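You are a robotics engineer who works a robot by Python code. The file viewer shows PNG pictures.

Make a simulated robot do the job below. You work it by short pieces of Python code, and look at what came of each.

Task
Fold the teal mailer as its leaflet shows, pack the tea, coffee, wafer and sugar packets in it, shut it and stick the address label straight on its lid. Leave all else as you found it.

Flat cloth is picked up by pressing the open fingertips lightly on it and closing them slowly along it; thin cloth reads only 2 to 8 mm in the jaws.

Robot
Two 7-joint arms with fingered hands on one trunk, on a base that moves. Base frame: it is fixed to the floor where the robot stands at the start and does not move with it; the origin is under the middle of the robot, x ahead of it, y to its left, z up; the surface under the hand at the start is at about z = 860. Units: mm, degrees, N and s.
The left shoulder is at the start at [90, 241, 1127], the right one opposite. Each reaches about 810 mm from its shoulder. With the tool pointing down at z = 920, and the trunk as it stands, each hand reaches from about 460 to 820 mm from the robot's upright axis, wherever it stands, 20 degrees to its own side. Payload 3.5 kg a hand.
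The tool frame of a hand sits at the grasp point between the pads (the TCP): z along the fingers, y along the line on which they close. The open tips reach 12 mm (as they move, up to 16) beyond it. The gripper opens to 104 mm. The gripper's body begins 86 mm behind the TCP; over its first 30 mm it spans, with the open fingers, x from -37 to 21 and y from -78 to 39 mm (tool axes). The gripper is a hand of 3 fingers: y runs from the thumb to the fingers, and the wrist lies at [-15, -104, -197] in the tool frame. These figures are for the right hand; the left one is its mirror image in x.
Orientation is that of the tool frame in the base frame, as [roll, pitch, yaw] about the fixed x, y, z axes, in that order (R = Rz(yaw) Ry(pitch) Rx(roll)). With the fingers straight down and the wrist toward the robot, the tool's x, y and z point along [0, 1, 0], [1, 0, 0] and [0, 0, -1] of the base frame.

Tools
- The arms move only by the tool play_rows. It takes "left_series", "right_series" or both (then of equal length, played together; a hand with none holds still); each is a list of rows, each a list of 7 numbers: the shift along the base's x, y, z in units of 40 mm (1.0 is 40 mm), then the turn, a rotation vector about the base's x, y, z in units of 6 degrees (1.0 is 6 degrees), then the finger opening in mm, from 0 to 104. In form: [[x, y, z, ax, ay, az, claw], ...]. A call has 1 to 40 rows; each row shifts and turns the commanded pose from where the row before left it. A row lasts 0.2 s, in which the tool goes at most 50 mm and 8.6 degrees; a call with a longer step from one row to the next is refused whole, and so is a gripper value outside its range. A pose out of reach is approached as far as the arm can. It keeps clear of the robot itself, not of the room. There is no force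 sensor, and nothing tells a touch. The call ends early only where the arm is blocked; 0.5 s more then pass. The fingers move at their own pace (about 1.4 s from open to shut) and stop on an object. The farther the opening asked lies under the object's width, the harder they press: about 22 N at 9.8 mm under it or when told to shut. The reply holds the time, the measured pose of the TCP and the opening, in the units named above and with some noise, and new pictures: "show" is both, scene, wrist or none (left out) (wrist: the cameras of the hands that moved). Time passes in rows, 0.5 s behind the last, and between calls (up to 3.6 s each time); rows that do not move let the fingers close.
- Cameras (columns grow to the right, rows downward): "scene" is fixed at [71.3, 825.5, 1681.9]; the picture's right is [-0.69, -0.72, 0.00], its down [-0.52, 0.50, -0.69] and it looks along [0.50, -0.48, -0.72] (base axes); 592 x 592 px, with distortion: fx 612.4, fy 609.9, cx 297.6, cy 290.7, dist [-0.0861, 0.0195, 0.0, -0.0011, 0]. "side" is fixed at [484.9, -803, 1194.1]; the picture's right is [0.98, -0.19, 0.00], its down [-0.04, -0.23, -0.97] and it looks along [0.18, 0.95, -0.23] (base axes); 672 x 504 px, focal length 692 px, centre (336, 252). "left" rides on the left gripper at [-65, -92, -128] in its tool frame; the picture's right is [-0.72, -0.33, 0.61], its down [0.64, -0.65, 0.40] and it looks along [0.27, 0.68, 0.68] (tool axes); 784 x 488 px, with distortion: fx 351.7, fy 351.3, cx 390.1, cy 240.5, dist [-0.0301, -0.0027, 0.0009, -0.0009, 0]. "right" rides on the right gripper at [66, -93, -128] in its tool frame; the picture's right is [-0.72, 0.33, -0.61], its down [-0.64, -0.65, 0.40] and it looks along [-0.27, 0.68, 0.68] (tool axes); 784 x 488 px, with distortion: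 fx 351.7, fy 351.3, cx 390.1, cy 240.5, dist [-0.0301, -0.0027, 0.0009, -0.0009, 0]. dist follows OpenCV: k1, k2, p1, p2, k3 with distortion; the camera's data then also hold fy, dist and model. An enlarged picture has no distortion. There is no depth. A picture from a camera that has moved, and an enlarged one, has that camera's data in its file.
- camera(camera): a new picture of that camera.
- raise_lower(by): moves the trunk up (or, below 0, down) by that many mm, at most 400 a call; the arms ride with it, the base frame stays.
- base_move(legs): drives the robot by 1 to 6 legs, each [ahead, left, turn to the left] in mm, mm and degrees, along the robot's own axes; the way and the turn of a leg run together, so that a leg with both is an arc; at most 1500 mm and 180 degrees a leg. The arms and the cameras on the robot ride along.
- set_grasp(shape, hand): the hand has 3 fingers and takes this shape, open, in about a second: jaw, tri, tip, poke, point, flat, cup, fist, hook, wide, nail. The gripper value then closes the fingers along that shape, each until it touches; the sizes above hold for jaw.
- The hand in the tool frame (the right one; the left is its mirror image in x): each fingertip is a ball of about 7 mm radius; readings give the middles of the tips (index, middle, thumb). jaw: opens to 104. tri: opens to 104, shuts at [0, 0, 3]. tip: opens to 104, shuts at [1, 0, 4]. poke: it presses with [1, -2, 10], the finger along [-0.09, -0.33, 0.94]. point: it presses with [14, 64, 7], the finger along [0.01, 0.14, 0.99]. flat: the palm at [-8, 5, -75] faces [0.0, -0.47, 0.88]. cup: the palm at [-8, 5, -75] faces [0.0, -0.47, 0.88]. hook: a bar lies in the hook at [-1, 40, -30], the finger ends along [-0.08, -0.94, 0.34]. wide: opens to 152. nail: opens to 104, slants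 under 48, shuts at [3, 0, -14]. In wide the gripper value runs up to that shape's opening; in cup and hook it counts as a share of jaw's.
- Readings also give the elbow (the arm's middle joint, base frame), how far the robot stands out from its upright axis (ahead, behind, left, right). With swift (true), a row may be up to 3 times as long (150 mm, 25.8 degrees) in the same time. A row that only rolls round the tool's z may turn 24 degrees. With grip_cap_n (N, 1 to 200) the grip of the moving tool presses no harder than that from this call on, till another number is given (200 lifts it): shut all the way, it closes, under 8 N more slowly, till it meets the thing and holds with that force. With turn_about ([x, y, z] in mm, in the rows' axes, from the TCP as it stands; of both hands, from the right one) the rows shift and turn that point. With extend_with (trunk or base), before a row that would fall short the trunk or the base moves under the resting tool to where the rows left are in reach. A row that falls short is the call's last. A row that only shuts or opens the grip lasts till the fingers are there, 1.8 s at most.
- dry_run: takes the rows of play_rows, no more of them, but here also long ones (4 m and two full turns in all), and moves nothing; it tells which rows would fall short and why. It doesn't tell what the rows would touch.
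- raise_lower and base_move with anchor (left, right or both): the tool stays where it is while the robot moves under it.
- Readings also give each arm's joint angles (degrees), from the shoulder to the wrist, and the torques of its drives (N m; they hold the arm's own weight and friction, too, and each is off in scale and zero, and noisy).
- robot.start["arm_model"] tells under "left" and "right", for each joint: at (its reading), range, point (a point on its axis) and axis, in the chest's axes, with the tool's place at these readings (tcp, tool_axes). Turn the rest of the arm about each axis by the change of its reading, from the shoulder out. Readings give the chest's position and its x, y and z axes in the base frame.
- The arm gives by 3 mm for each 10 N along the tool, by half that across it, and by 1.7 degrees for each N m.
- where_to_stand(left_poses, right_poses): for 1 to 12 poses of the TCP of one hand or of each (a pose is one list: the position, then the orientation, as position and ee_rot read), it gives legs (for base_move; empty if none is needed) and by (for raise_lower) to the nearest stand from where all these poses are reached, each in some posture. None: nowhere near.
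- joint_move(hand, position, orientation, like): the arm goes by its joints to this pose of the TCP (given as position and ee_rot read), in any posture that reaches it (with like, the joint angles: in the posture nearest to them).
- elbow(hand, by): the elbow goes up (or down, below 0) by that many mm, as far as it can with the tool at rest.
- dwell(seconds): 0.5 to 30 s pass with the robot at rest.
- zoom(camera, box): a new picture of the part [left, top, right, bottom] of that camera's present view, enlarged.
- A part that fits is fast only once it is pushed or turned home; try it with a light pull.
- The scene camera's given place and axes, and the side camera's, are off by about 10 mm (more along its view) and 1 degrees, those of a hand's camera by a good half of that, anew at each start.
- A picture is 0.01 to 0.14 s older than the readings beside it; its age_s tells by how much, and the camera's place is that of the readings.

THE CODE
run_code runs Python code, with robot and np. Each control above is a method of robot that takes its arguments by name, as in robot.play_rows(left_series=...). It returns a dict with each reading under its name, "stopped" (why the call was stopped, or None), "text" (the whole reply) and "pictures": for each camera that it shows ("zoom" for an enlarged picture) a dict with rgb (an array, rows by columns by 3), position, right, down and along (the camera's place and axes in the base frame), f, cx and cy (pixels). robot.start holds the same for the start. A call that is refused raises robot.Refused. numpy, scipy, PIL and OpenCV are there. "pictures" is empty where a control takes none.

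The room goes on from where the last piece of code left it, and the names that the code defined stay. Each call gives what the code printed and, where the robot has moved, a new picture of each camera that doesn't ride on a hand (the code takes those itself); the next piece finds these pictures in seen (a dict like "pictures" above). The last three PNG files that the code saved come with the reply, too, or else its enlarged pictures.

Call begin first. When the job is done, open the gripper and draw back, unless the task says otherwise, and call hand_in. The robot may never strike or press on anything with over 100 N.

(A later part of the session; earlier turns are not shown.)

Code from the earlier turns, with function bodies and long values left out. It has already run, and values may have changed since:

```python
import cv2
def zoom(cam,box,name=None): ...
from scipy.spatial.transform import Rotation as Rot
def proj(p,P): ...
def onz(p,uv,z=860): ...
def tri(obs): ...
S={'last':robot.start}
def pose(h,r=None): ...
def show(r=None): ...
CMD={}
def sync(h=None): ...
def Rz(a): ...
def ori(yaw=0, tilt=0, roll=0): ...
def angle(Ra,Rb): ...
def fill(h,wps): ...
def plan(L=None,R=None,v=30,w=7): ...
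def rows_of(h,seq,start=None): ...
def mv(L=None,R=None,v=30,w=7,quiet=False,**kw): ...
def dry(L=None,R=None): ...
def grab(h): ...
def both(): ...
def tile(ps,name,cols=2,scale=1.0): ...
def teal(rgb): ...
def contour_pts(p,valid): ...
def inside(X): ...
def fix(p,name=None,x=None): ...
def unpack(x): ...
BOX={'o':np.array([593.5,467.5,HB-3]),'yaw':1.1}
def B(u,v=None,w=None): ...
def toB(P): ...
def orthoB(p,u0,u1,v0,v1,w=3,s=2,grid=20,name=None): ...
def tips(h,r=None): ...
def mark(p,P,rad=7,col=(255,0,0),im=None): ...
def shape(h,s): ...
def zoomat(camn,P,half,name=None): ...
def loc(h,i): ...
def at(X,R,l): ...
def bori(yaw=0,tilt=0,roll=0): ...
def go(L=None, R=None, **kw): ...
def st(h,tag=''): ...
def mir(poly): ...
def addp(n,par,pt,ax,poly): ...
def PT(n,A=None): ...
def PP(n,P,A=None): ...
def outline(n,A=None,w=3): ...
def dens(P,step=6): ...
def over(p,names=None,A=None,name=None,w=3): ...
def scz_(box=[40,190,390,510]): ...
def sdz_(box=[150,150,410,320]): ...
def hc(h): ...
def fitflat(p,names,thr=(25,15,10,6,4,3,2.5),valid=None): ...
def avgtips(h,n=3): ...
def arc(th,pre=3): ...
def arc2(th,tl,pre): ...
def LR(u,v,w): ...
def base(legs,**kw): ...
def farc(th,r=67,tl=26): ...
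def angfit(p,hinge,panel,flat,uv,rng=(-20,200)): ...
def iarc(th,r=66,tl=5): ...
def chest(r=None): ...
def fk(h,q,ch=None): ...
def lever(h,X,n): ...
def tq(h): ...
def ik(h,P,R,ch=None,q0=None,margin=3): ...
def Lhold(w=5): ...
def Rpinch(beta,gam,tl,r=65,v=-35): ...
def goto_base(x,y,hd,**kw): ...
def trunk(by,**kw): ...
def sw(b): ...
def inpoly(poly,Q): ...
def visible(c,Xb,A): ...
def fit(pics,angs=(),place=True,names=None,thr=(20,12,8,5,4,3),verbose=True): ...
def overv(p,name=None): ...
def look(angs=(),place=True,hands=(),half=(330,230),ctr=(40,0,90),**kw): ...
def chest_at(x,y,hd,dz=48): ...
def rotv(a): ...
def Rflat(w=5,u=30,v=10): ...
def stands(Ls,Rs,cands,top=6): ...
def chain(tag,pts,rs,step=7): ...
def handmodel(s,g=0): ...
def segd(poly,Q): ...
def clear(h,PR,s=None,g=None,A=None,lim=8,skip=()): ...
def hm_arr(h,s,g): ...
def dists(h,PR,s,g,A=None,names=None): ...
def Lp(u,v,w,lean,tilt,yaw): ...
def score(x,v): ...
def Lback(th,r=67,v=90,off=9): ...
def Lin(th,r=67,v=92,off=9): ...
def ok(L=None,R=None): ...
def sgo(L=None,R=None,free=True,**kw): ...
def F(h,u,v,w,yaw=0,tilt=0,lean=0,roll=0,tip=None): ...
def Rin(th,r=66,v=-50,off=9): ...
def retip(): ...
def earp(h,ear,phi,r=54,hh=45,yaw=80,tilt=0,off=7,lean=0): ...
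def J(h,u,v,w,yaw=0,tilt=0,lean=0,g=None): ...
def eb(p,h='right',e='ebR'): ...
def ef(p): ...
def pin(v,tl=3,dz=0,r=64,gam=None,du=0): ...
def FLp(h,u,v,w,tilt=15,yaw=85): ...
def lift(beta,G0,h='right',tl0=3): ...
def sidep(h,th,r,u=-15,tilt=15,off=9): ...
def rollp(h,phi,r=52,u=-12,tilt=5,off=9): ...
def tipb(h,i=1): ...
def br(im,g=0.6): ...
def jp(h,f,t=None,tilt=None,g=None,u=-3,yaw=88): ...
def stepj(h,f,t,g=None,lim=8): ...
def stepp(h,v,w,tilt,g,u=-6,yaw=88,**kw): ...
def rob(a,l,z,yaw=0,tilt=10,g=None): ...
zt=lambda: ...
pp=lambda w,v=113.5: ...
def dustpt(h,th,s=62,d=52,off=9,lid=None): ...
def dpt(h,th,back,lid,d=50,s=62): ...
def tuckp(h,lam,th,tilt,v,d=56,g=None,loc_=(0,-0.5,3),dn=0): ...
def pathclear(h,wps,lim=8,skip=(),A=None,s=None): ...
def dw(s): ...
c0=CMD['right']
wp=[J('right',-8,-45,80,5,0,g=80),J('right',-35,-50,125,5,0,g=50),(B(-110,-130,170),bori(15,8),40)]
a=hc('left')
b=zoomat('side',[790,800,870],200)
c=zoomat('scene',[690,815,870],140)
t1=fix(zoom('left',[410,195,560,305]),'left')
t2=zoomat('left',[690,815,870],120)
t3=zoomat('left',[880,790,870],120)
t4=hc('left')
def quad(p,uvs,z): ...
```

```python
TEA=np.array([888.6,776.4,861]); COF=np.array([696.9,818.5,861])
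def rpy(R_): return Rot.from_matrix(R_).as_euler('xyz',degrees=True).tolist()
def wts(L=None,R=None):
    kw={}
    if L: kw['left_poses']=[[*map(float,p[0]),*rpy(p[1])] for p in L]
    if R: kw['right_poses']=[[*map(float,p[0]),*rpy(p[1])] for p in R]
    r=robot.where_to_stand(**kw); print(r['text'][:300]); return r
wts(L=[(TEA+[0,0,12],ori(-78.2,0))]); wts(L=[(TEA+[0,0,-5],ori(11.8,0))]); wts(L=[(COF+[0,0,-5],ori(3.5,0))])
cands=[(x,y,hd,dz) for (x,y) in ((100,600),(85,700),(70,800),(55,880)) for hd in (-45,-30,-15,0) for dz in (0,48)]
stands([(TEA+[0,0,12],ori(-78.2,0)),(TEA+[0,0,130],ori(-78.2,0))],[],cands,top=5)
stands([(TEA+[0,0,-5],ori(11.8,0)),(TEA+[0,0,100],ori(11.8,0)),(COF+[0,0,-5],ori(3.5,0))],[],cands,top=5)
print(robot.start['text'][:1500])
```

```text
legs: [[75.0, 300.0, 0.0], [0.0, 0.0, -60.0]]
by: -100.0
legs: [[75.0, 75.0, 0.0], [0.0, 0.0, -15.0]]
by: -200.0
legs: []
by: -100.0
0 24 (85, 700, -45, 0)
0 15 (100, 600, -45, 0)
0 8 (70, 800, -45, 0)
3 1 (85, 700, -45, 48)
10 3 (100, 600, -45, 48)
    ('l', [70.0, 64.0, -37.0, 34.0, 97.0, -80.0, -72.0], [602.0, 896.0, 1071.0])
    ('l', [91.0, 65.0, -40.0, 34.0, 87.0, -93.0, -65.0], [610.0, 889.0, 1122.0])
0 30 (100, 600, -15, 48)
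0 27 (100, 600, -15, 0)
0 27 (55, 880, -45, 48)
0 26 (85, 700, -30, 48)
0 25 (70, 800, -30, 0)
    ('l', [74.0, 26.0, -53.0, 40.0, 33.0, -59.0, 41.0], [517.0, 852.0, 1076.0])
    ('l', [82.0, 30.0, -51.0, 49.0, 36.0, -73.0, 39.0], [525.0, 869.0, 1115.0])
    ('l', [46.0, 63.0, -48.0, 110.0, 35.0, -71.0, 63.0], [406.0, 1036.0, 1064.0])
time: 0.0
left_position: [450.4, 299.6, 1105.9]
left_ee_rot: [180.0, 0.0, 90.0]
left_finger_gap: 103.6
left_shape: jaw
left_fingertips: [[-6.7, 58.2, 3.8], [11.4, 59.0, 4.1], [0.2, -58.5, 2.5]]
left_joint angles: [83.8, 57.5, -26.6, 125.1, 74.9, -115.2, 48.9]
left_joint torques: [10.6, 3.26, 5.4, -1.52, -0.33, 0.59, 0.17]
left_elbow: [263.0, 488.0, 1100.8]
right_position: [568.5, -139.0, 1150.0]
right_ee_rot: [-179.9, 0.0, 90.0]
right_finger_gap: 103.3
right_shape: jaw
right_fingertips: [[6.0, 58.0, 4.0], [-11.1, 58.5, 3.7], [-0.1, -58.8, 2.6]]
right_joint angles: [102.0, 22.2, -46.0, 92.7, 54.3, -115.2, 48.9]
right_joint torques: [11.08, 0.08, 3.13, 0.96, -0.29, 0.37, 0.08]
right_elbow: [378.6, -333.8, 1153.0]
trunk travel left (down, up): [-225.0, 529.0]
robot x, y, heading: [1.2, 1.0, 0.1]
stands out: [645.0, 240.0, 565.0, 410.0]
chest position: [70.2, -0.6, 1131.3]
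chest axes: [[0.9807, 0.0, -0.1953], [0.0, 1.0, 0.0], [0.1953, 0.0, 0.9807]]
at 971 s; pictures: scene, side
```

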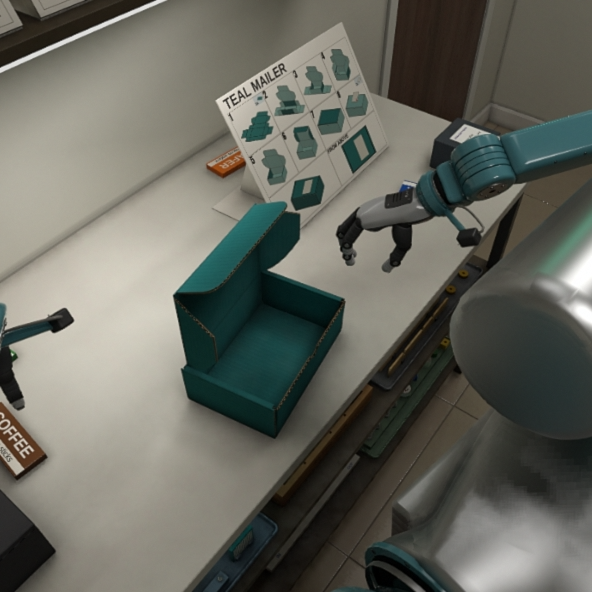

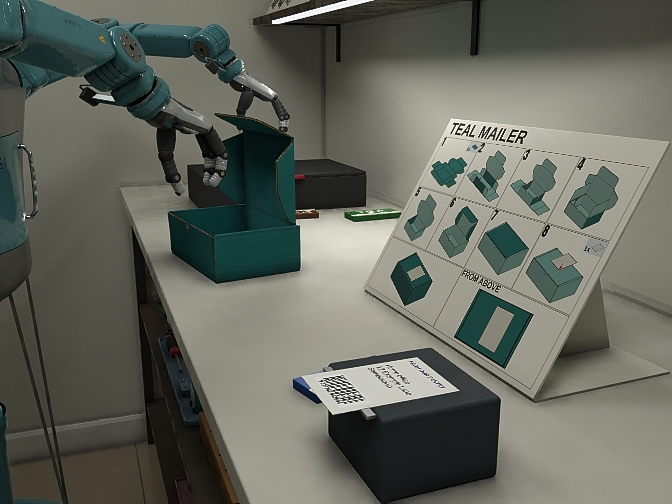

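```python
MID=np.array([570,700,861.])
stands([(MID+[0,0,0],ori(-72,0)),(MID+[0,0,10],ori(18,0)),J('left',-5,0,20)[:2],J('left',-40,0,130)[:2]],[],[(100,600,-15,48),(60,520,0,48)],top=5)
sgo(L=[(np.array([560,740,1080.]),ori(0,5),70)],R=[rob(380,-400,1060,10,10,40)],v=30)
goto_base(100,600,-15); show()
shape('left','wide'); sync('left'); p,R_=CMD['left']['p'],CMD['left']['R']
for g in (152,140,128,120,110):
    mv(L=[(p,R_,g)],quiet=True); dw(0.6); print(g,S['last']['left_finger_gap'],np.round([loc('left',i) for i in range(3)],1).tolist())
mv(L=[(p,R_,152)],quiet=True)
```

```text
0 8 (100, 600, -15, 48)
0 8 (60, 520, 0, 48)
    ('l', [44.0, 64.0, -50.0, 120.0, 73.0, -55.0, -11.0], [401.0, 1040.0, 1064.0])
    ('l', [54.0, 45.0, -65.0, 132.0, 23.0, -112.0, 98.0], [450.0, 957.0, 1021.0])
    ('l', [88.0, -5.0, -98.0, 89.0, 51.0, -106.0, 127.0], [502.0, 685.0, 1118.0])
    ('l', [105.0, -9.0, -93.0, 93.0, 69.0, -112.0, 131.0], [497.0, 667.0, 1205.0])
left [ 559.   741.8 1081.1] err [-1.   1.8  1.1] aerr 0.5 gap 70.6 q [140.5, 61.8, -121.2, 118.4, 73.1, -64.7, 62.8]
right [ 382.5   60.1 1058.6] err [ 1.1 -0.7 -1.4] aerr 0.3 gap 39.0 q [142.7, 112.2, -108.6, 135.7, 82.1, -71.9, 16.4]
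base [100.2, 604.3, -15.0] None
left [680.5, 746.0, 1080.0] [175.5, -0.1, 77.8] gap 70.6 jaw q [140.5, 61.7, -121.2, 118.3, 73.1, -64.7, 62.7] elb [424.5, 1027.1, 1272.4]
right [364.3, 115.4, 1057.9] [169.7, 0.0, 85.1] gap 39.0 jaw q [142.7, 112.3, -108.5, 135.8, 82.2, -71.7, 16.4] elb [-21.5, 87.3, 1107.7]
t 975.4 base [100.2, 604.3, -15.0] chest [152.6, 589.1, 1176.8] stopped None
152 151.5 [[-7.0, 82.9, -14.1], [11.0, 82.8, -12.8], [-0.8, -82.8, -15.5]]
140 140.1 [[-6.0, 76.7, -9.6], [10.7, 77.3, -7.2], [-0.2, -77.5, -9.2]]
128 127.8 [[-6.4, 69.5, -3.8], [11.8, 70.5, -2.9], [-0.1, -71.4, -4.7]]
120 121.1 [[-6.2, 67.0, -2.1], [11.7, 66.7, -0.7], [0.2, -67.5, -2.6]]
110 111.9 [[-6.5, 60.5, 1.2], [10.7, 62.3, 2.0], [0.3, -62.4, -0.1]]
at 986 s; pictures: scene, side
```

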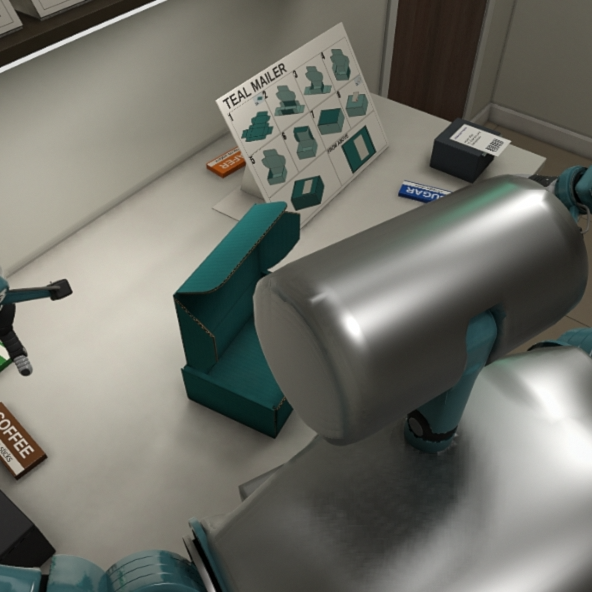

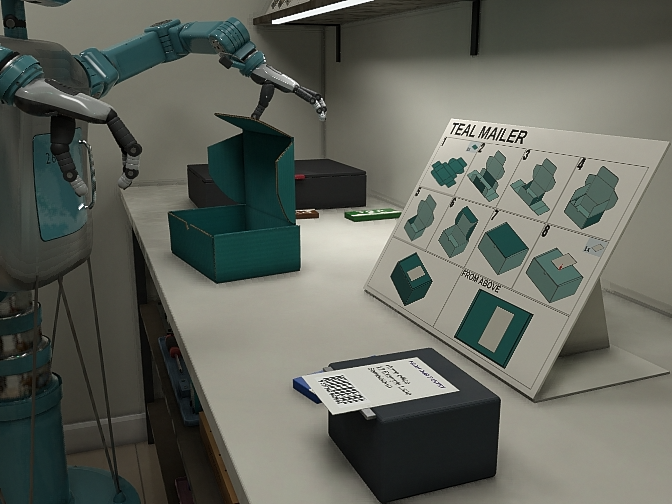

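```python
print('wall', onz(t1,(0,310),861),onz(t1,(280,10),861))
Rt=ori(11.8,0)
wp=[(np.array([800,765,1020.]),Rt,144),(TEA+[0,0,60],Rt,144)]
print(pathclear('left',wp,lim=30)); sgo(L=wp,v=25); show()
t1=zoomat('left',TEA+[0,0,10],110); b=zoomat('side',TEA+[0,0,40],130)
def markq(p,Q):
    im=p['rgb'].copy()
    for uv in proj(p,np.array(Q)): cv2.circle(im,(int(round(uv[0])),int(round(uv[1]))),3,(255,0,0),-1)
    return im
import cv2
def pk(c,yaw,L,W,h): return [c+Rz(yaw)@np.array([a*L/2,b_*W/2,h]) for a in (-1,1) for b_ in (-1,1)]
tile([markq(t1,pk(TEA,11.8,123,57,15)),markq(b,pk(TEA,11.8,123,57,15))],'a.png')
```

```text
wall [[985.7 892.  861. ]] [[1009.1  754.5  861. ]]
{}
left [889.  775.2 921.6] err [ 0.4 -1.2  0.6] aerr 0.2 gap 144.2 q [102.4, 29.2, -118.1, 44.8, 81.5, -48.3, 53.6]
left [889.0, 775.2, 921.6] [-179.8, -0.1, 101.9] gap 144.2 wide q [102.4, 29.2, -118.1, 44.8, 81.5, -48.3, 53.6] elb [533.5, 865.2, 1184.0]
right [364.1, 115.0, 1057.8] [169.8, 0.0, 85.1] gap 39.0 jaw q [142.3, 112.5, -109.4, 135.8, 81.5, -71.0, 16.4] elb [-21.8, 83.8, 1108.4]
t 988.5 base [100.2, 604.2, -15.1] chest [151.9, 587.9, 1180.6] stopped None
at 989 s; pictures: scene, side, a.png
```

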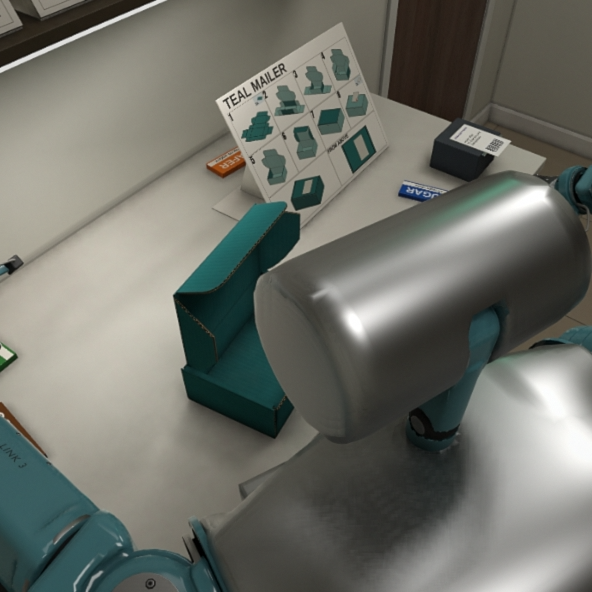

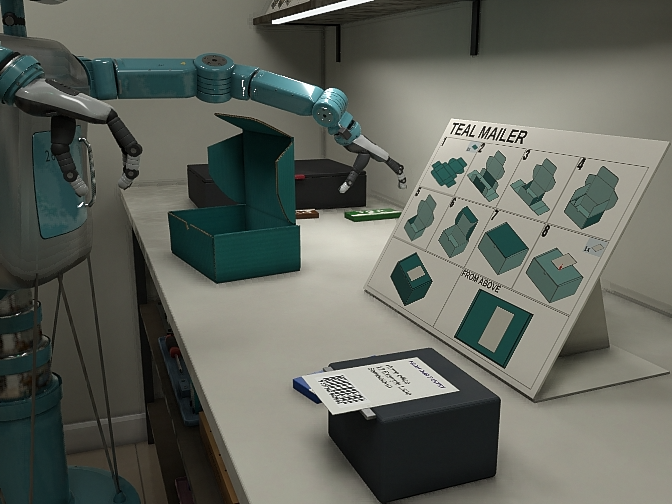

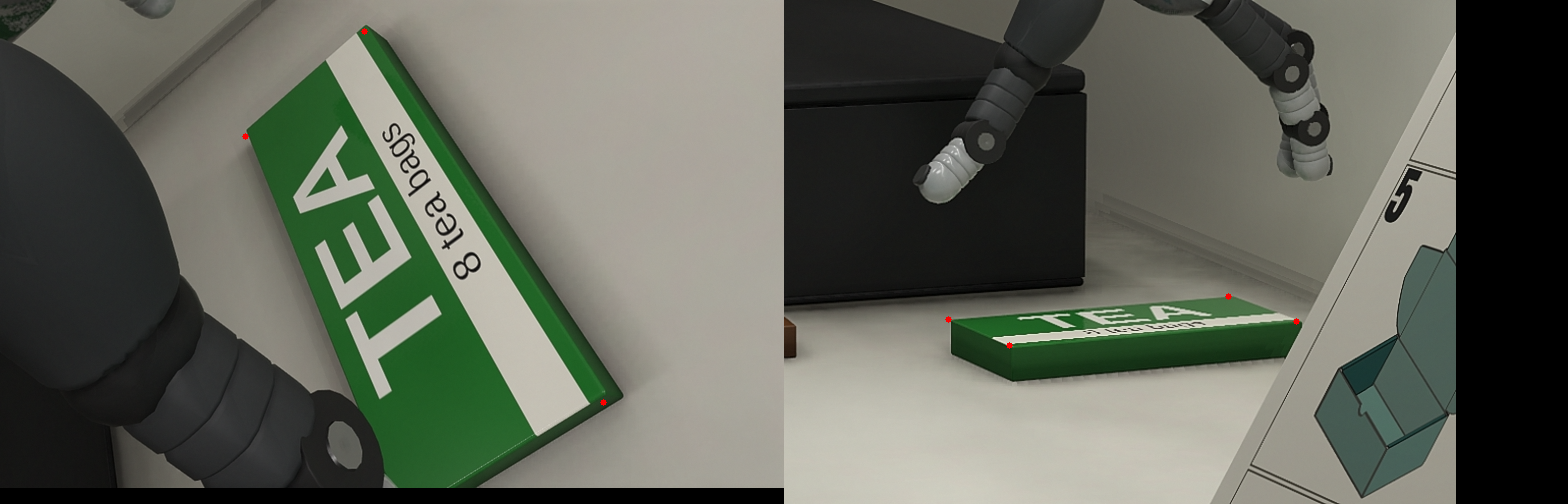

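```python
TEA=TEA+[1.5,0.5,0]
sgo(L=[(TEA+[0,0,25],Rt,142),(TEA+[0,0,8],Rt,142)],v=10); print(np.round(tips('left'),1))
mv(L=[(TEA+[0,0,8],Rt,112)],grip_cap_n=10); dw(0.8); print(S['last']['left_finger_gap'],np.round(tips('left'),1))
mv(L=[(TEA+[0,0,50],Rt,112)],v=8)
t1=hc('left'); b=zoomat('side',TEA+[0,0,40],130); tile([t1['rgb'],b['rgb']],'a.png')
```

```text
left [889.  777.  869.7] err [-1.1  0.1  0.7] aerr 0.1 gap 143.7 q [95.7, 27.3, -117.2, 40.2, 79.4, -43.5, 54.6]
[[965.7 787.4 879.5]
 [963.9 803.9 878.4]
 [811.6 761.  880. ]]
left [888.9 775.7 869.7] err [-1.2 -1.2  0.7] aerr 0.2 gap 120.8 q [95.9, 27.4, -117.3, 40.4, 79.2, -43.5, 54.9]
119.4 [[954.7 782.2 872.4]
 [951.1 799.3 869.9]
 [821.3 761.6 873.5]]
left [891.2 777.2 912.6] err [1.1 0.3 1.6] aerr 0.4 gap 119.7 q [100.6, 30.0, -115.9, 45.2, 78.4, -47.6, 54.6]
at 994 s; pictures: scene, side, a.png
```

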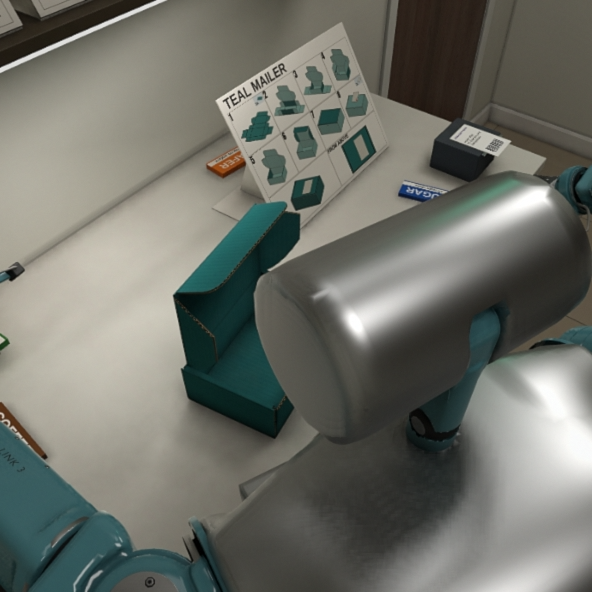

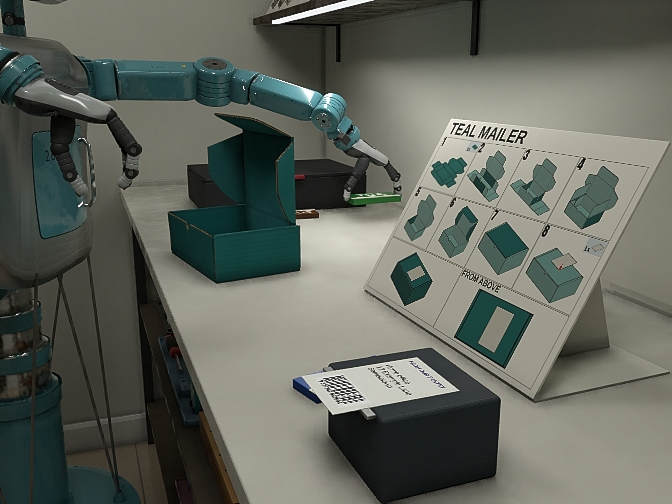

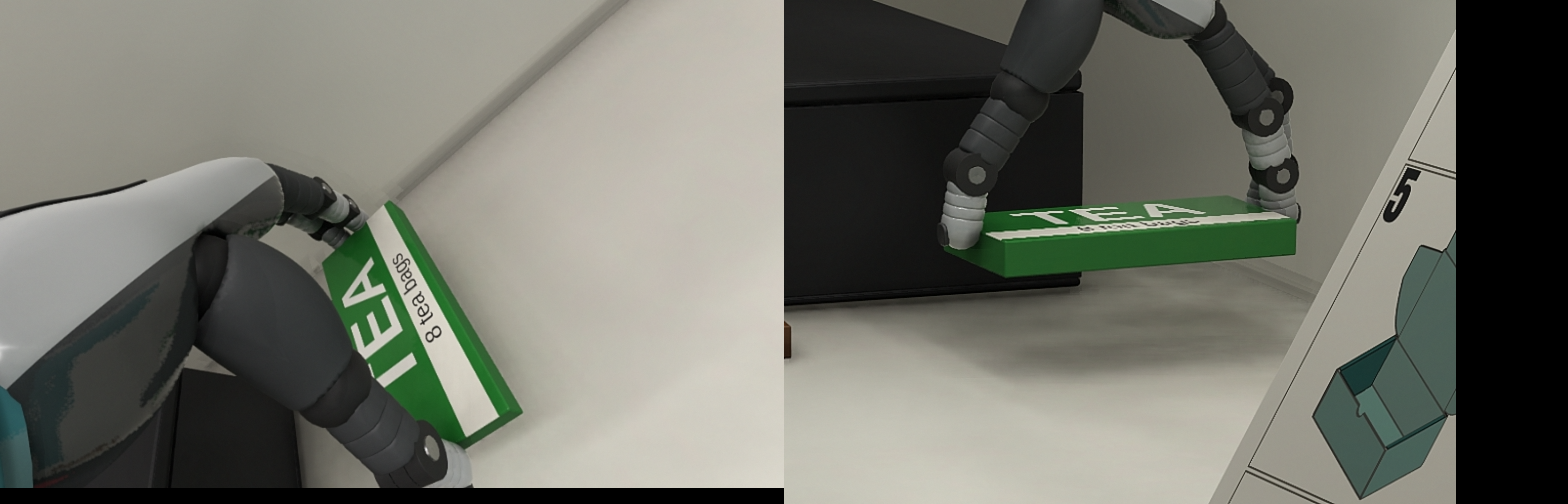

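```python
M1=np.array([600,700,861.]); M2=np.array([490,705,861.]); Rm=ori(-80,0)
wp=[(np.array([800,720,935.]),ori(-10,0),112),(np.array([680,700,925.]),ori(-50,0),112),(M2+[0,0,50],Rm,112)]
print(pathclear('left',wp,lim=30)); sgo(L=wp,v=18,w=5)
sgo(L=[(M2+[0,0,20],Rm,112),(M2+[0,0,8.5],Rm,112)],v=6); print(np.round(tips('left'),1))
mv(L=[(M2+[0,0,8.5],Rm,144)],quiet=True); dw(0.6)
sgo(L=[(M2+[0,0,80],Rm,144)],v=20); show()
t1=zoomat('left',M2+[0,0,10],110); b=zoomat('scene',M2,200); tile([markq(t1,pk(M2,-80,123,57,15)),b['rgb']],'a.png')
```

```text
{}
left [487.9 704.2 910.4] err [-2.1 -0.8 -0.6] aerr 0.2 gap 118.9 q [110.8, 75.5, -121.0, 138.0, 79.2, -38.0, -2.5]
left [490.  706.  871.2] err [0.  1.  1.7] aerr 0.3 gap 118.1 q [104.1, 73.2, -122.9, 134.5, 72.0, -32.3, -1.6]
[[494.7 640.6 871.7]
 [512.1 643.3 870.9]
 [477.1 773.  875.3]]
left [491.4 705.  941.4] err [1.4 0.  0.4] aerr 0.2 gap 144.5 q [112.9, 76.6, -115.4, 138.8, 86.2, -43.2, -4.5]
left [491.4, 705.0, 941.4] [-179.9, -0.1, 9.9] gap 144.5 wide q [112.9, 76.6, -115.4, 138.8, 86.2, -43.2, -4.5] elb [400.4, 1066.0, 1192.5]
right [364.1, 115.1, 1057.8] [169.8, 0.0, 85.1] gap 39.0 jaw q [142.4, 112.5, -109.4, 135.8, 81.5, -71.1, 16.3] elb [-21.8, 83.8, 1108.4]
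t 1004.5 base [100.2, 604.2, -15.1] chest [151.9, 588.0, 1180.6] stopped None
at 1005 s; pictures: scene, side, a.png
```

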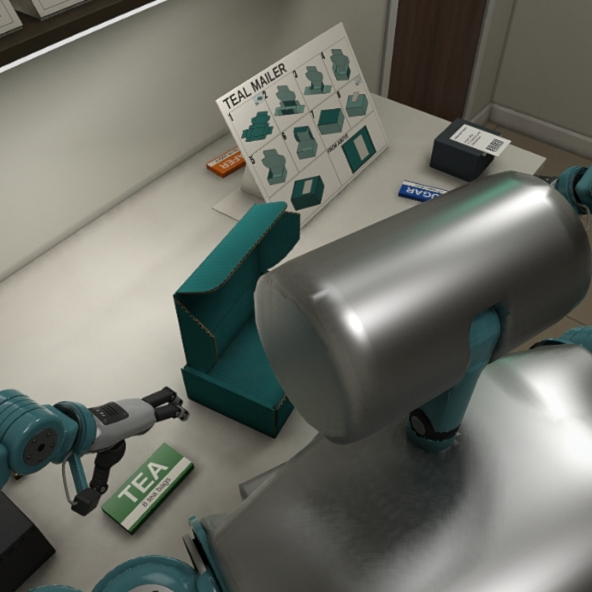

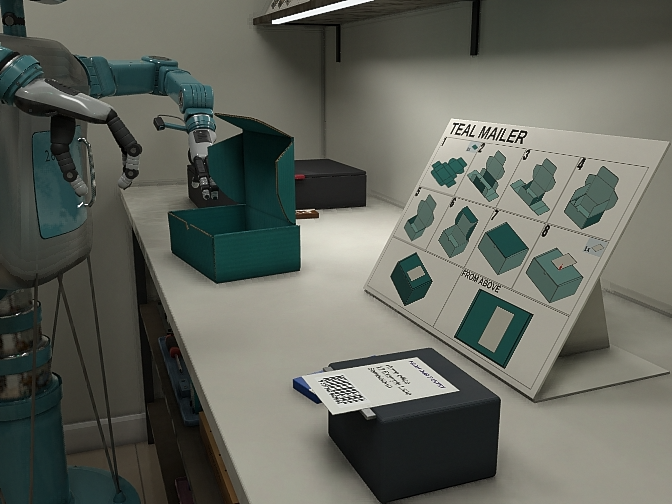

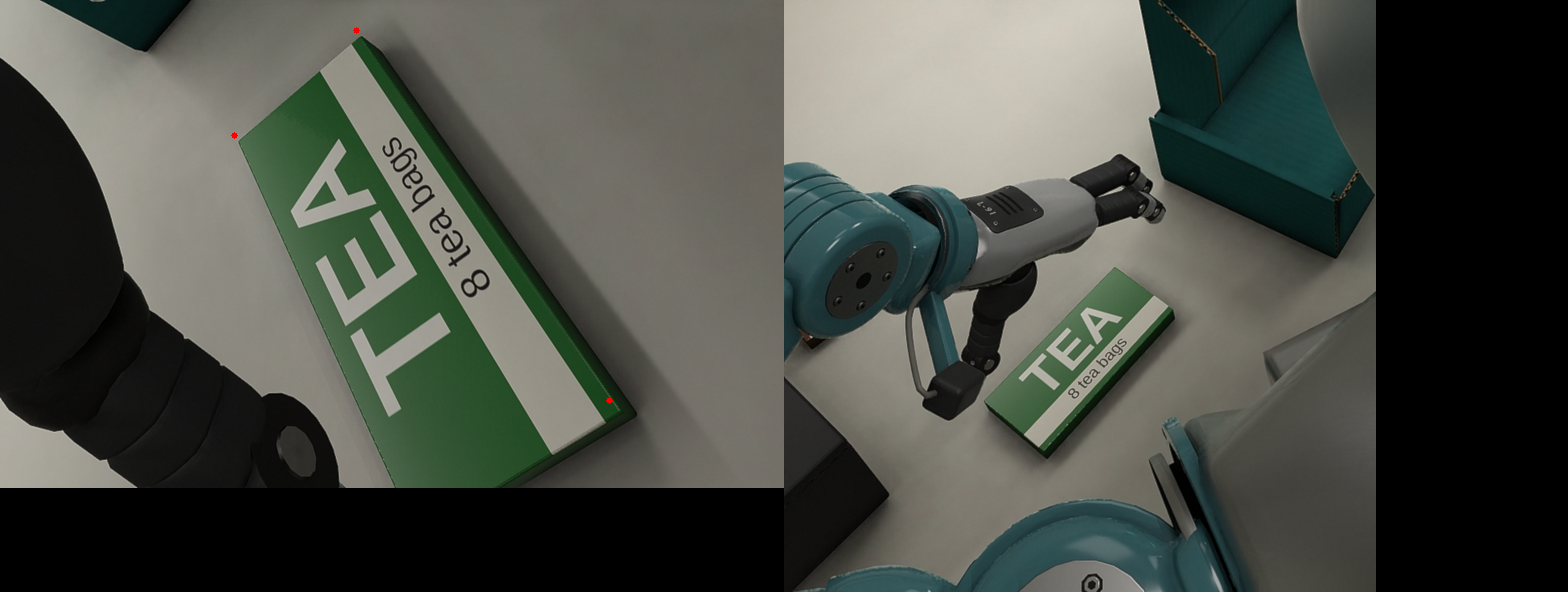

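```python
Rc=ori(3.5,0); G=COF+[1,-5,0]
wp=[(np.array([580,740,1000.]),ori(-45,0),146),(G+[0,-15,130],Rc,146),(G+[0,0,50],Rc,146)]
print(pathclear('left',wp+[(G+[0,0,7],Rc,146)],lim=30)); sgo(L=wp,v=22); show()
t1=zoomat('left',COF+[0,0,10],110); b=zoomat('side',COF+[30,0,60],130); c=zoomat('scene',COF+[0,0,30],130)
tile([markq(t1,pk(COF,3.5,128,51,14)),b['rgb'],c['rgb'],hc('left')['rgb']],'a.png')
```

```text
{'table': 12, 'case': 22}
left [696.4 811.7 910.1] err [-1.5 -1.8 -0.9] aerr 0.2 gap 145.4 q [109.6, 67.3, -117.3, 113.8, 48.8, -60.7, 80.1]
left [696.4, 811.7, 910.1] [-180.0, 0.2, 93.4] gap 145.4 wide q [109.6, 67.3, -117.3, 113.8, 48.8, -60.7, 80.1] elb [438.1, 1038.0, 1191.5]
right [364.0, 115.0, 1057.9] [169.8, 0.0, 85.1] gap 39.0 jaw q [142.7, 112.5, -109.6, 135.8, 81.5, -71.3, 16.3] elb [-23.4, 92.9, 1109.0]
t 1008.4 base [100.2, 604.2, -15.1] chest [151.8, 587.9, 1180.2] stopped None
at 1008 s; pictures: scene, side, a.png
```

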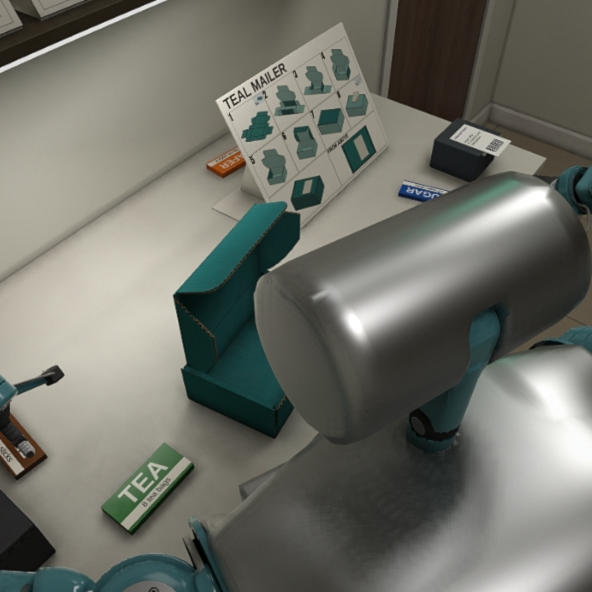

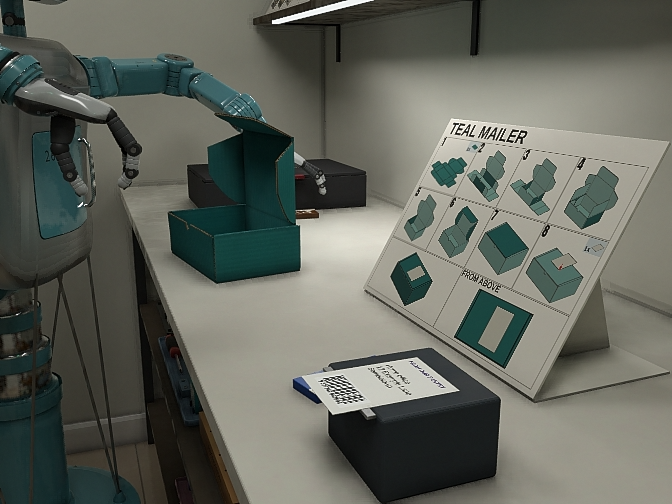

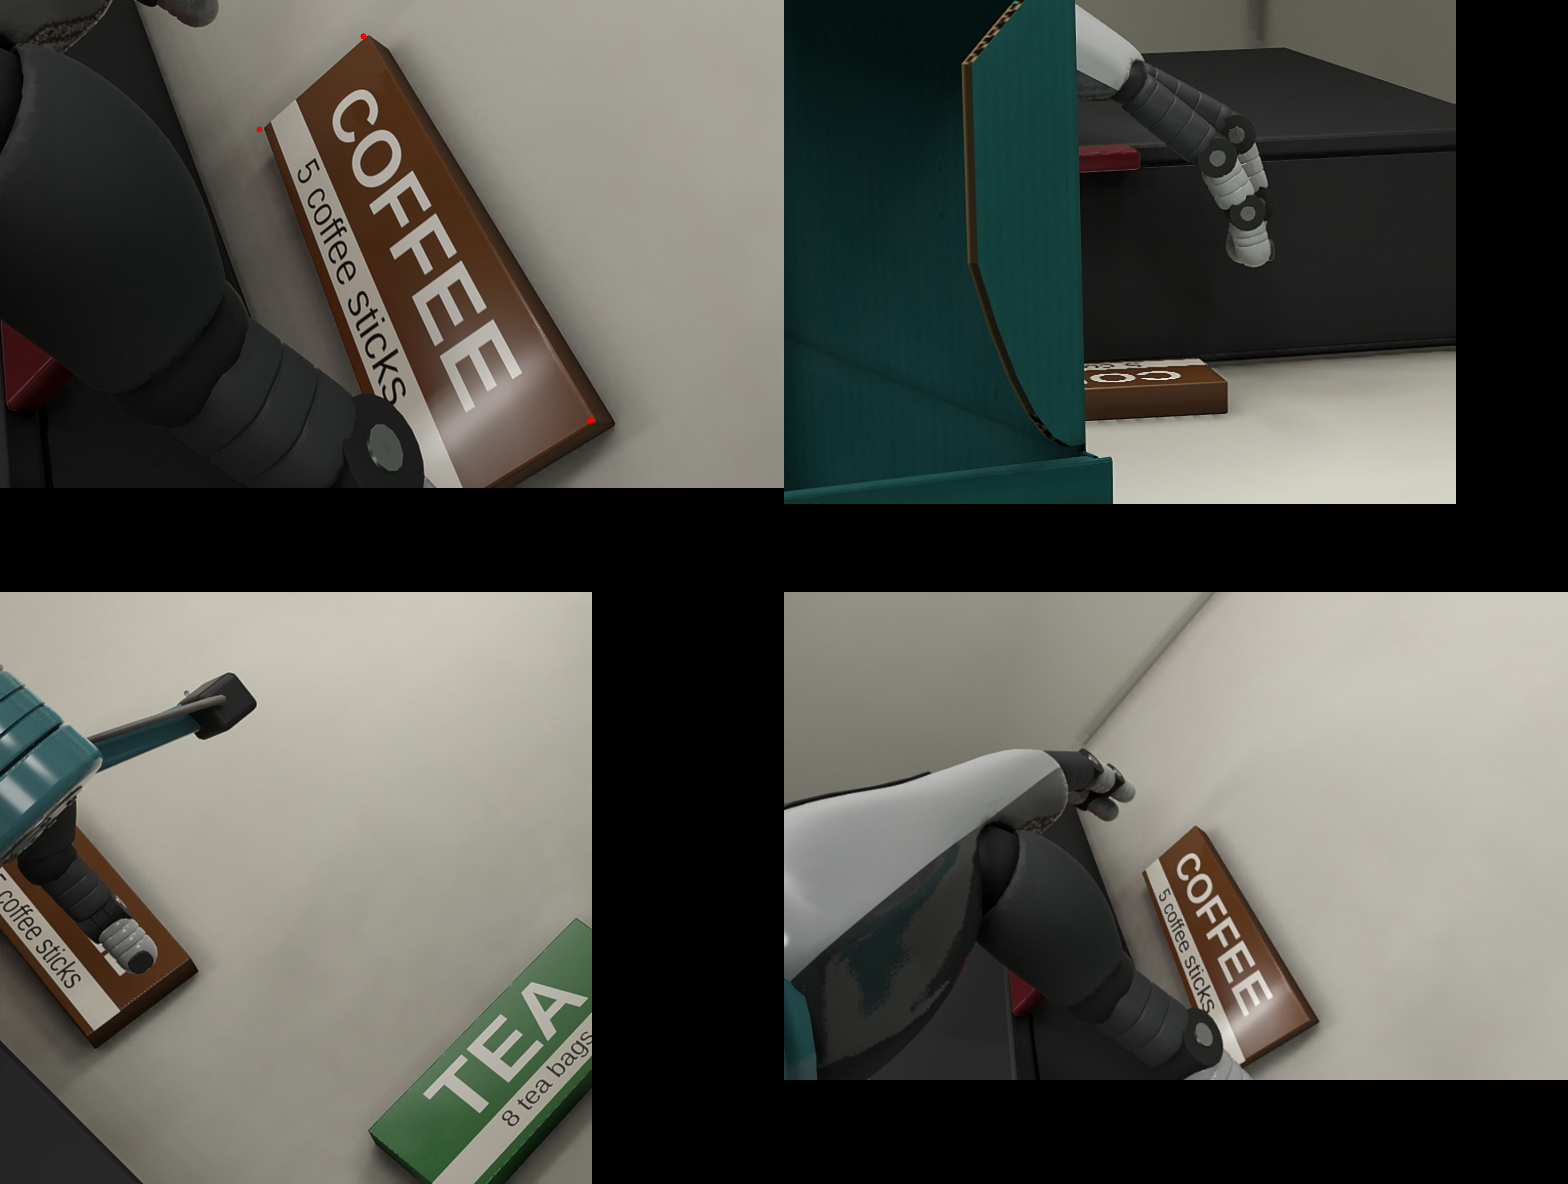

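```python
sgo(L=[(G+[0,0,22],Rc,146),(G+[0,0,5],Rc,146)],v=9); 
mv(L=[(G+[0,0,5],Rc,116)],grip_cap_n=10,quiet=True); dw(0.8); print(S['last']['left_finger_gap'],np.round(tips('left'),1))
mv(L=[(G+[0,-8,22],Rc,116),(G+[-5,-40,50],Rc,116)],v=8)
t1=hc('left'); print(S['last']['left_finger_gap'])
if S['last']['left_finger_gap']>120:
    M1=np.array([615,715,861.])
    wp=[(np.array([650,735,915.]),ori(-40,0),116),(M1+[0,0,45],Rm,116)]
    print(pathclear('left',wp,lim=30)); sgo(L=wp,v=15,w=5)
    sgo(L=[(M1+[0,0,18],Rm,116),(M1+[0,0,5],Rm,116)],v=6); print(np.round(tips('left'),1))
    mv(L=[(M1+[0,0,5],Rm,146)],quiet=True); dw(0.6)
    sgo(L=[(M1+[0,0,90],Rm,146)],v=20)
t2=hc('left'); b=zoomat('scene',M1,200); tile([t1['rgb'],t2['rgb'],b['rgb']],'a.png')
```

```text
left [698.5 814.8 866.1] err [0.6 1.3 0.1] aerr 0.3 gap 145.4 q [104.5, 64.9, -120.2, 110.6, 42.0, -56.1, 85.6]
124.7 [[768.2 811.7 870.2]
 [766.7 828.7 869.7]
 [628.3 809.4 872.6]]
left [693.3 775.2 912.2] err [0.4 1.7 1.2] aerr 0.2 gap 123.8 q [108.4, 61.5, -115.9, 114.4, 47.9, -64.5, 85.6]
123.8
{}
left [615.4 714.5 906.5] err [ 0.4 -0.5  0.5] aerr 0.2 gap 123.9 q [109.2, 64.3, -117.5, 108.4, 109.6, -38.6, -34.5]
left [616.3 715.6 867.7] err [1.3 0.6 1.7] aerr 0.2 gap 124.0 q [105.4, 62.6, -120.1, 106.2, 109.5, -33.0, -37.4]
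[[622.3 646.  870.5]
 [638.5 649.6 869.8]
 [603.3 784.5 872. ]]
left [616.7 712.5 951. ] err [ 1.7 -2.5  0. ] aerr 0.2 gap 147.9 q [113.2, 65.4, -114.1, 109.7, 110.9, -44.8, -31.7]
at 1023 s; pictures: scene, side, a.png
```

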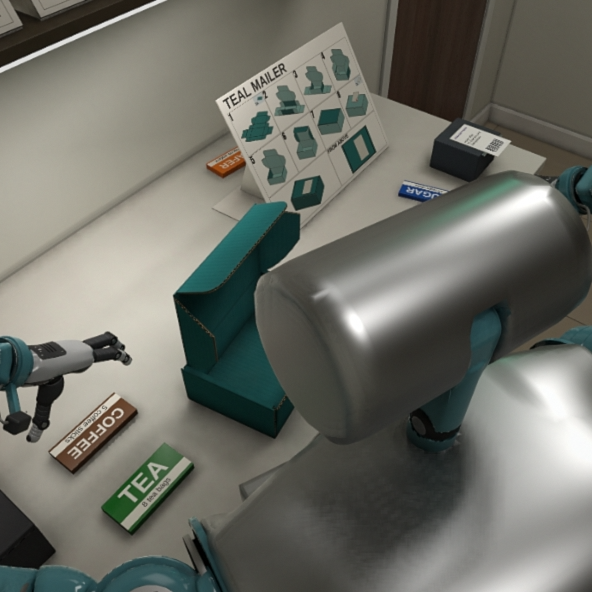

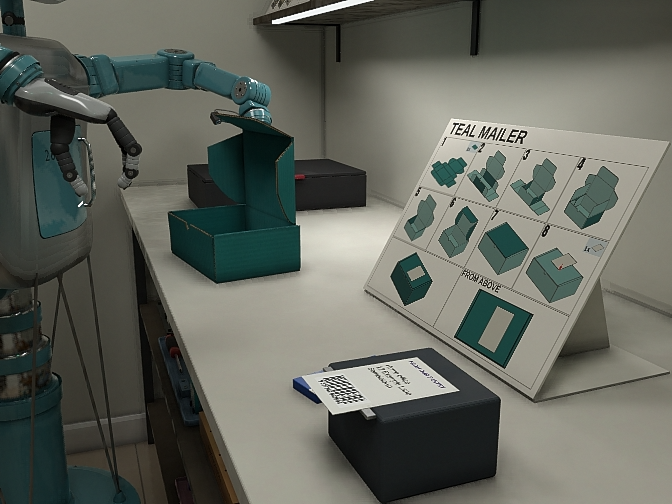

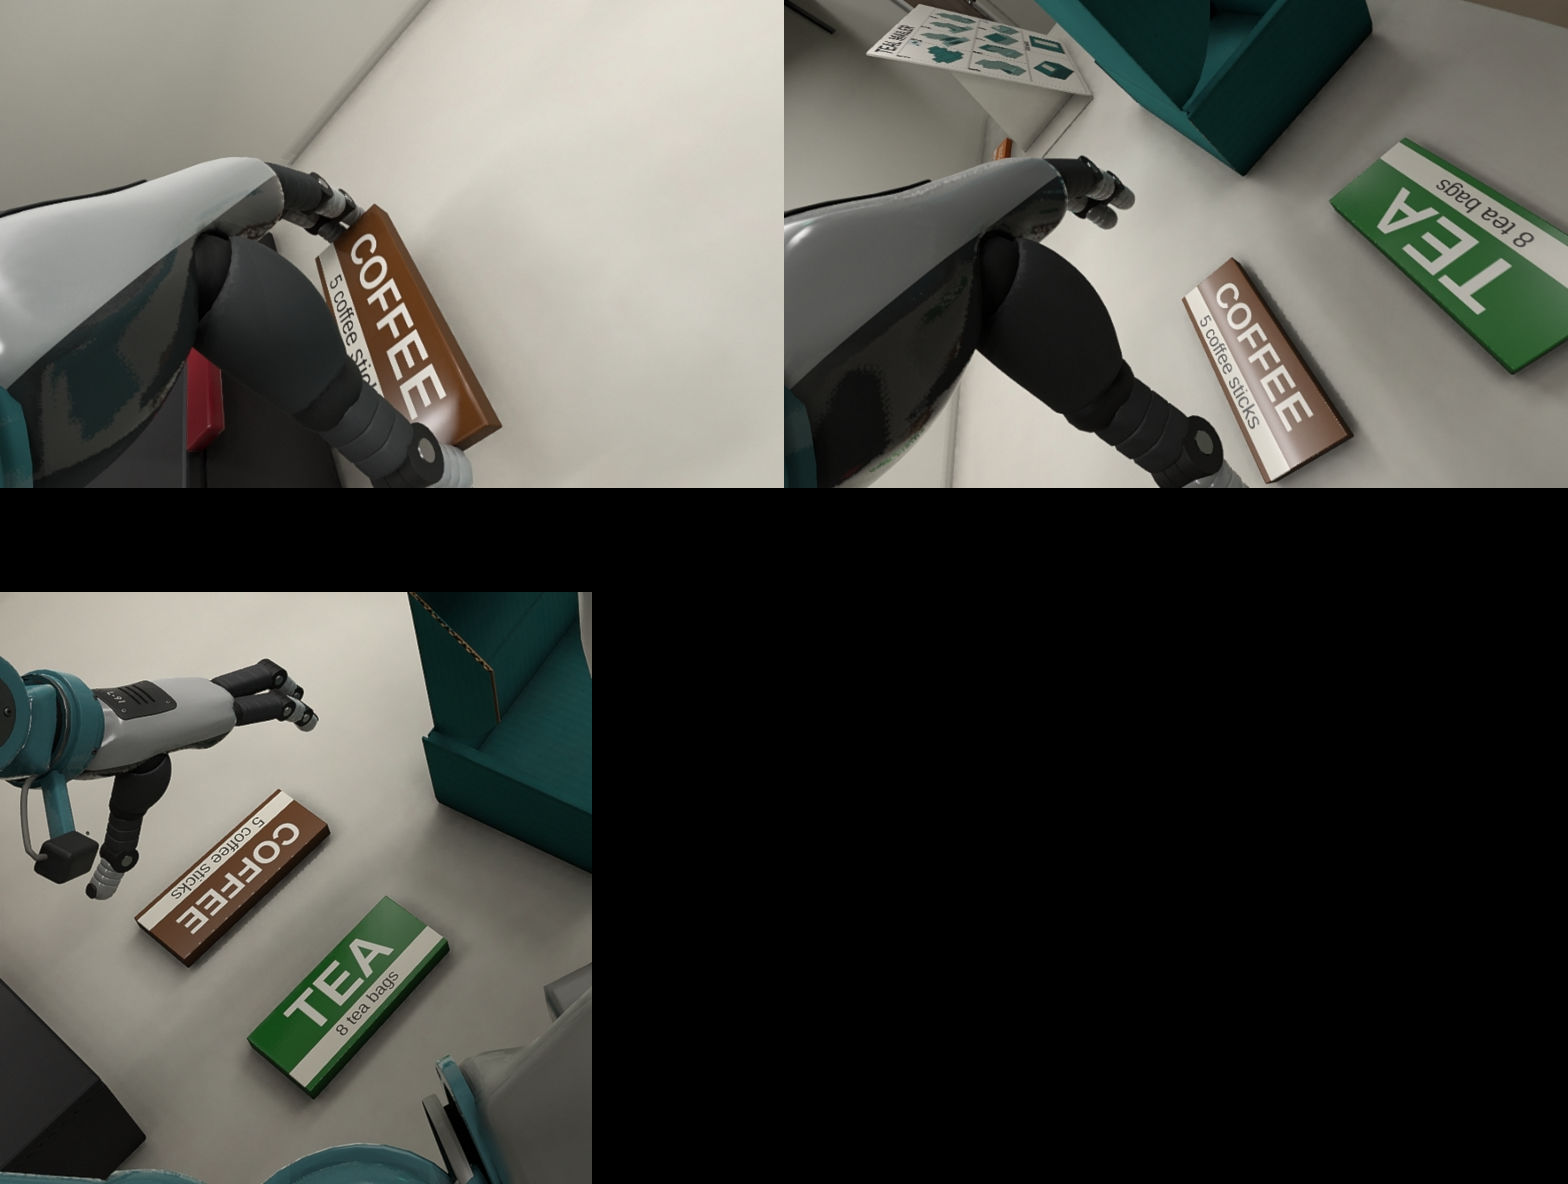

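```python
cT,yT,_=quad(b,[(386,304),(448,346),(312,497),(247,447)],876)
cC,yC,_=quad(b,[(279,198),(329,233),(187,366),(134,327)],875)
Ps=[(np.r_[cT[:2],872],ori(10,0)),(np.r_[cC[:2],872],ori(10,0)),J('left',-5,0,20)[:2],J('left',-60,0,130)[:2],J('left',-110,150,140)[:2]]
stands(Ps,[],[(x,y,hd,48) for x in (-60,-20,20) for y in (280,340,400) for hd in (0,10,20)],top=5)
sgo(L=[(np.array([600,760,1090.]),ori(-30,5),120)],v=30); shape('left','jaw')
```

```text
[[528.3, 652.0], [473.8, 640.3], [450.6, 762.2], [505.9, 774.3]] ctr [489.6 707.2 876. ] sides [ 55.8 124.1  56.6 124.3] yaw -79.4
[[654.3, 658.0], [603.8, 648.3], [582.1, 773.8], [632.4, 785.3]] ctr [618.2 716.4 875. ] sides [ 51.4 127.4  51.5 129.2] yaw -80.2
0 11 (-60, 340, 10, 48)
0 11 (-20, 340, 20, 48)
0 9 (-60, 280, 10, 48)
0 9 (-60, 340, 0, 48)
0 9 (-60, 400, 0, 48)
    ('l', [60.0, 44.0, -54.0, 93.0, 40.0, -69.0, 41.0], [128.0, 813.0, 1044.0])
    ('l', [77.0, 18.0, -55.0, 39.0, 45.0, -55.0, 18.0], [233.0, 710.0, 1083.0])
    ('l', [70.0, 1.0, -66.0, 72.0, 21.0, -87.0, 68.0], [242.0, 617.0, 1043.0])
    ('l', [77.0, 1.0, -61.0, 89.0, 26.0, -108.0, 70.0], [255.0, 622.0, 1076.0])
    ('l', [82.0, 33.0, -67.0, 125.0, 47.0, -109.0, 84.0], [201.0, 776.0, 1111.0])
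left [ 598.6  761.4 1091.1] err [-1.4  1.4  1.1] aerr 0.5 gap 121.5 q [135.2, 79.9, -107.4, 133.0, 80.3, -66.4, 42.1]
at 1026 s; pictures: scene, side
```

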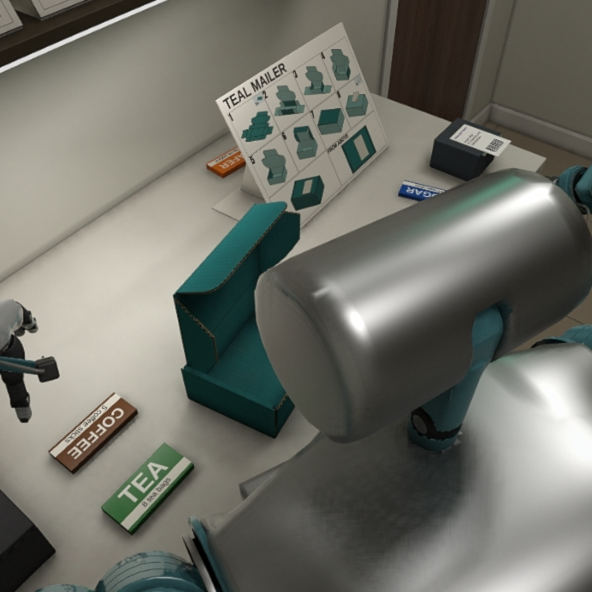

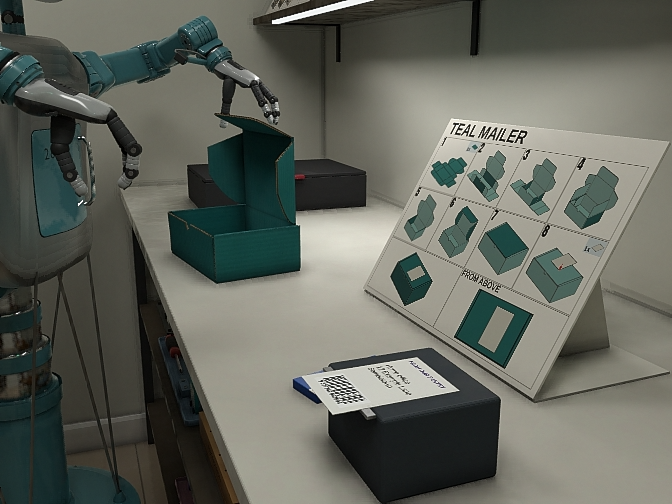

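```python
def basecheck(stops,lim=25):
    x,y,hd=S['last']['robot x, y, heading']; P0=np.array([x,y,0.]); worst={}; cur=np.array([x,y,hd],float)
    for st in stops:
        st=np.array(st,float); n=int(max(np.linalg.norm(st[:2]-cur[:2])/15,abs(st[2]-cur[2])/2))+1
        for s_ in np.linspace(0,1,n+1):
            c_=cur+(st-cur)*s_; Rr=Rz(c_[2]-hd)
            if c_[0]>466-0.155*c_[1]-262: worst['BASE']=round(466-0.155*c_[1]-240-c_[0])
            for h in ('left','right'):
                p,R_=pose(h)
                for it in clear(h,(np.r_[c_[:2],0]+Rr@(p-P0),Rr@R_),lim=lim).split():
                    k,v=it.split(':'); k=h[0]+'-'+k.split('-')[1]; worst[k]=min(worst.get(k,99),int(v))
        cur=st
    return worst
def drive(stops,lim=25):
    w=basecheck(stops,lim)
    if w: print('BLOCKED',w); raise RuntimeError('base path')
    for st in stops:
        x,y,hd=S['last']['robot x, y, heading']
        if np.hypot(st[0]-x,st[1]-y)>12:
            d=Rz(-hd)@np.array([st[0]-x,st[1]-y,0]); base([[float(d[0]),float(d[1]),0]])
        hd=S['last']['robot x, y, heading'][2]
        if abs(st[2]-hd)>1.5: base([[0,0,float(st[2]-hd)]])
drive([(20,604,-15),(20,604,12),(-20,380,12)]); show()
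Rw=ori(10.5,0); cT=np.r_[cT[:2],861]
wp=[(cT+[0,0,120],Rw,80),(cT+[0,0,55],Rw,78)]; print(pathclear('left',wp,lim=25)); sgo(L=wp,v=30)
t1=zoomat('left',cT+[0,0,10],110); tile([markq(t1,pk(cT,-79.5,123,57,15))],'b.png')
ps=look(['lid','dustL','dustR','tuck'],hands=[],ctr=(40,0,120))
```

```text
base [18.8, 601.4, -15.0] None
base [21.5, 599.0, 11.7] None
base [-21.7, 386.8, 11.4] None
left [352.4, 752.4, 1091.9] [174.5, 0.0, 86.3] gap 103.8 jaw q [135.2, 79.8, -107.4, 133.0, 80.4, -66.4, 41.9] elb [9.4, 936.7, 1225.5]
right [432.9, 69.6, 1059.8] [169.9, 0.1, 111.6] gap 39.0 jaw q [142.3, 112.6, -110.2, 135.8, 80.9, -70.6, 16.3] elb [95.7, -129.6, 1110.6]
t 1031.5 base [-21.7, 386.8, 11.4] chest [28.5, 397.5, 1183.6] stopped None
{}
left [490.5 705.8 915.7] err [ 0.9 -1.4 -0.3] aerr 0.4 gap 78.5 q [107.6, 45.4, -115.2, 105.8, 53.1, -54.9, 76.0]
fit [541.4 438.7  18.8] {'lid': 0.8, 'dustL': 75.1, 'dustR': 54.0, 'tuck': 63.7} inl 725/1383 rms 1.26
at 1034 s; pictures: scene, side, b.png, a.png
```

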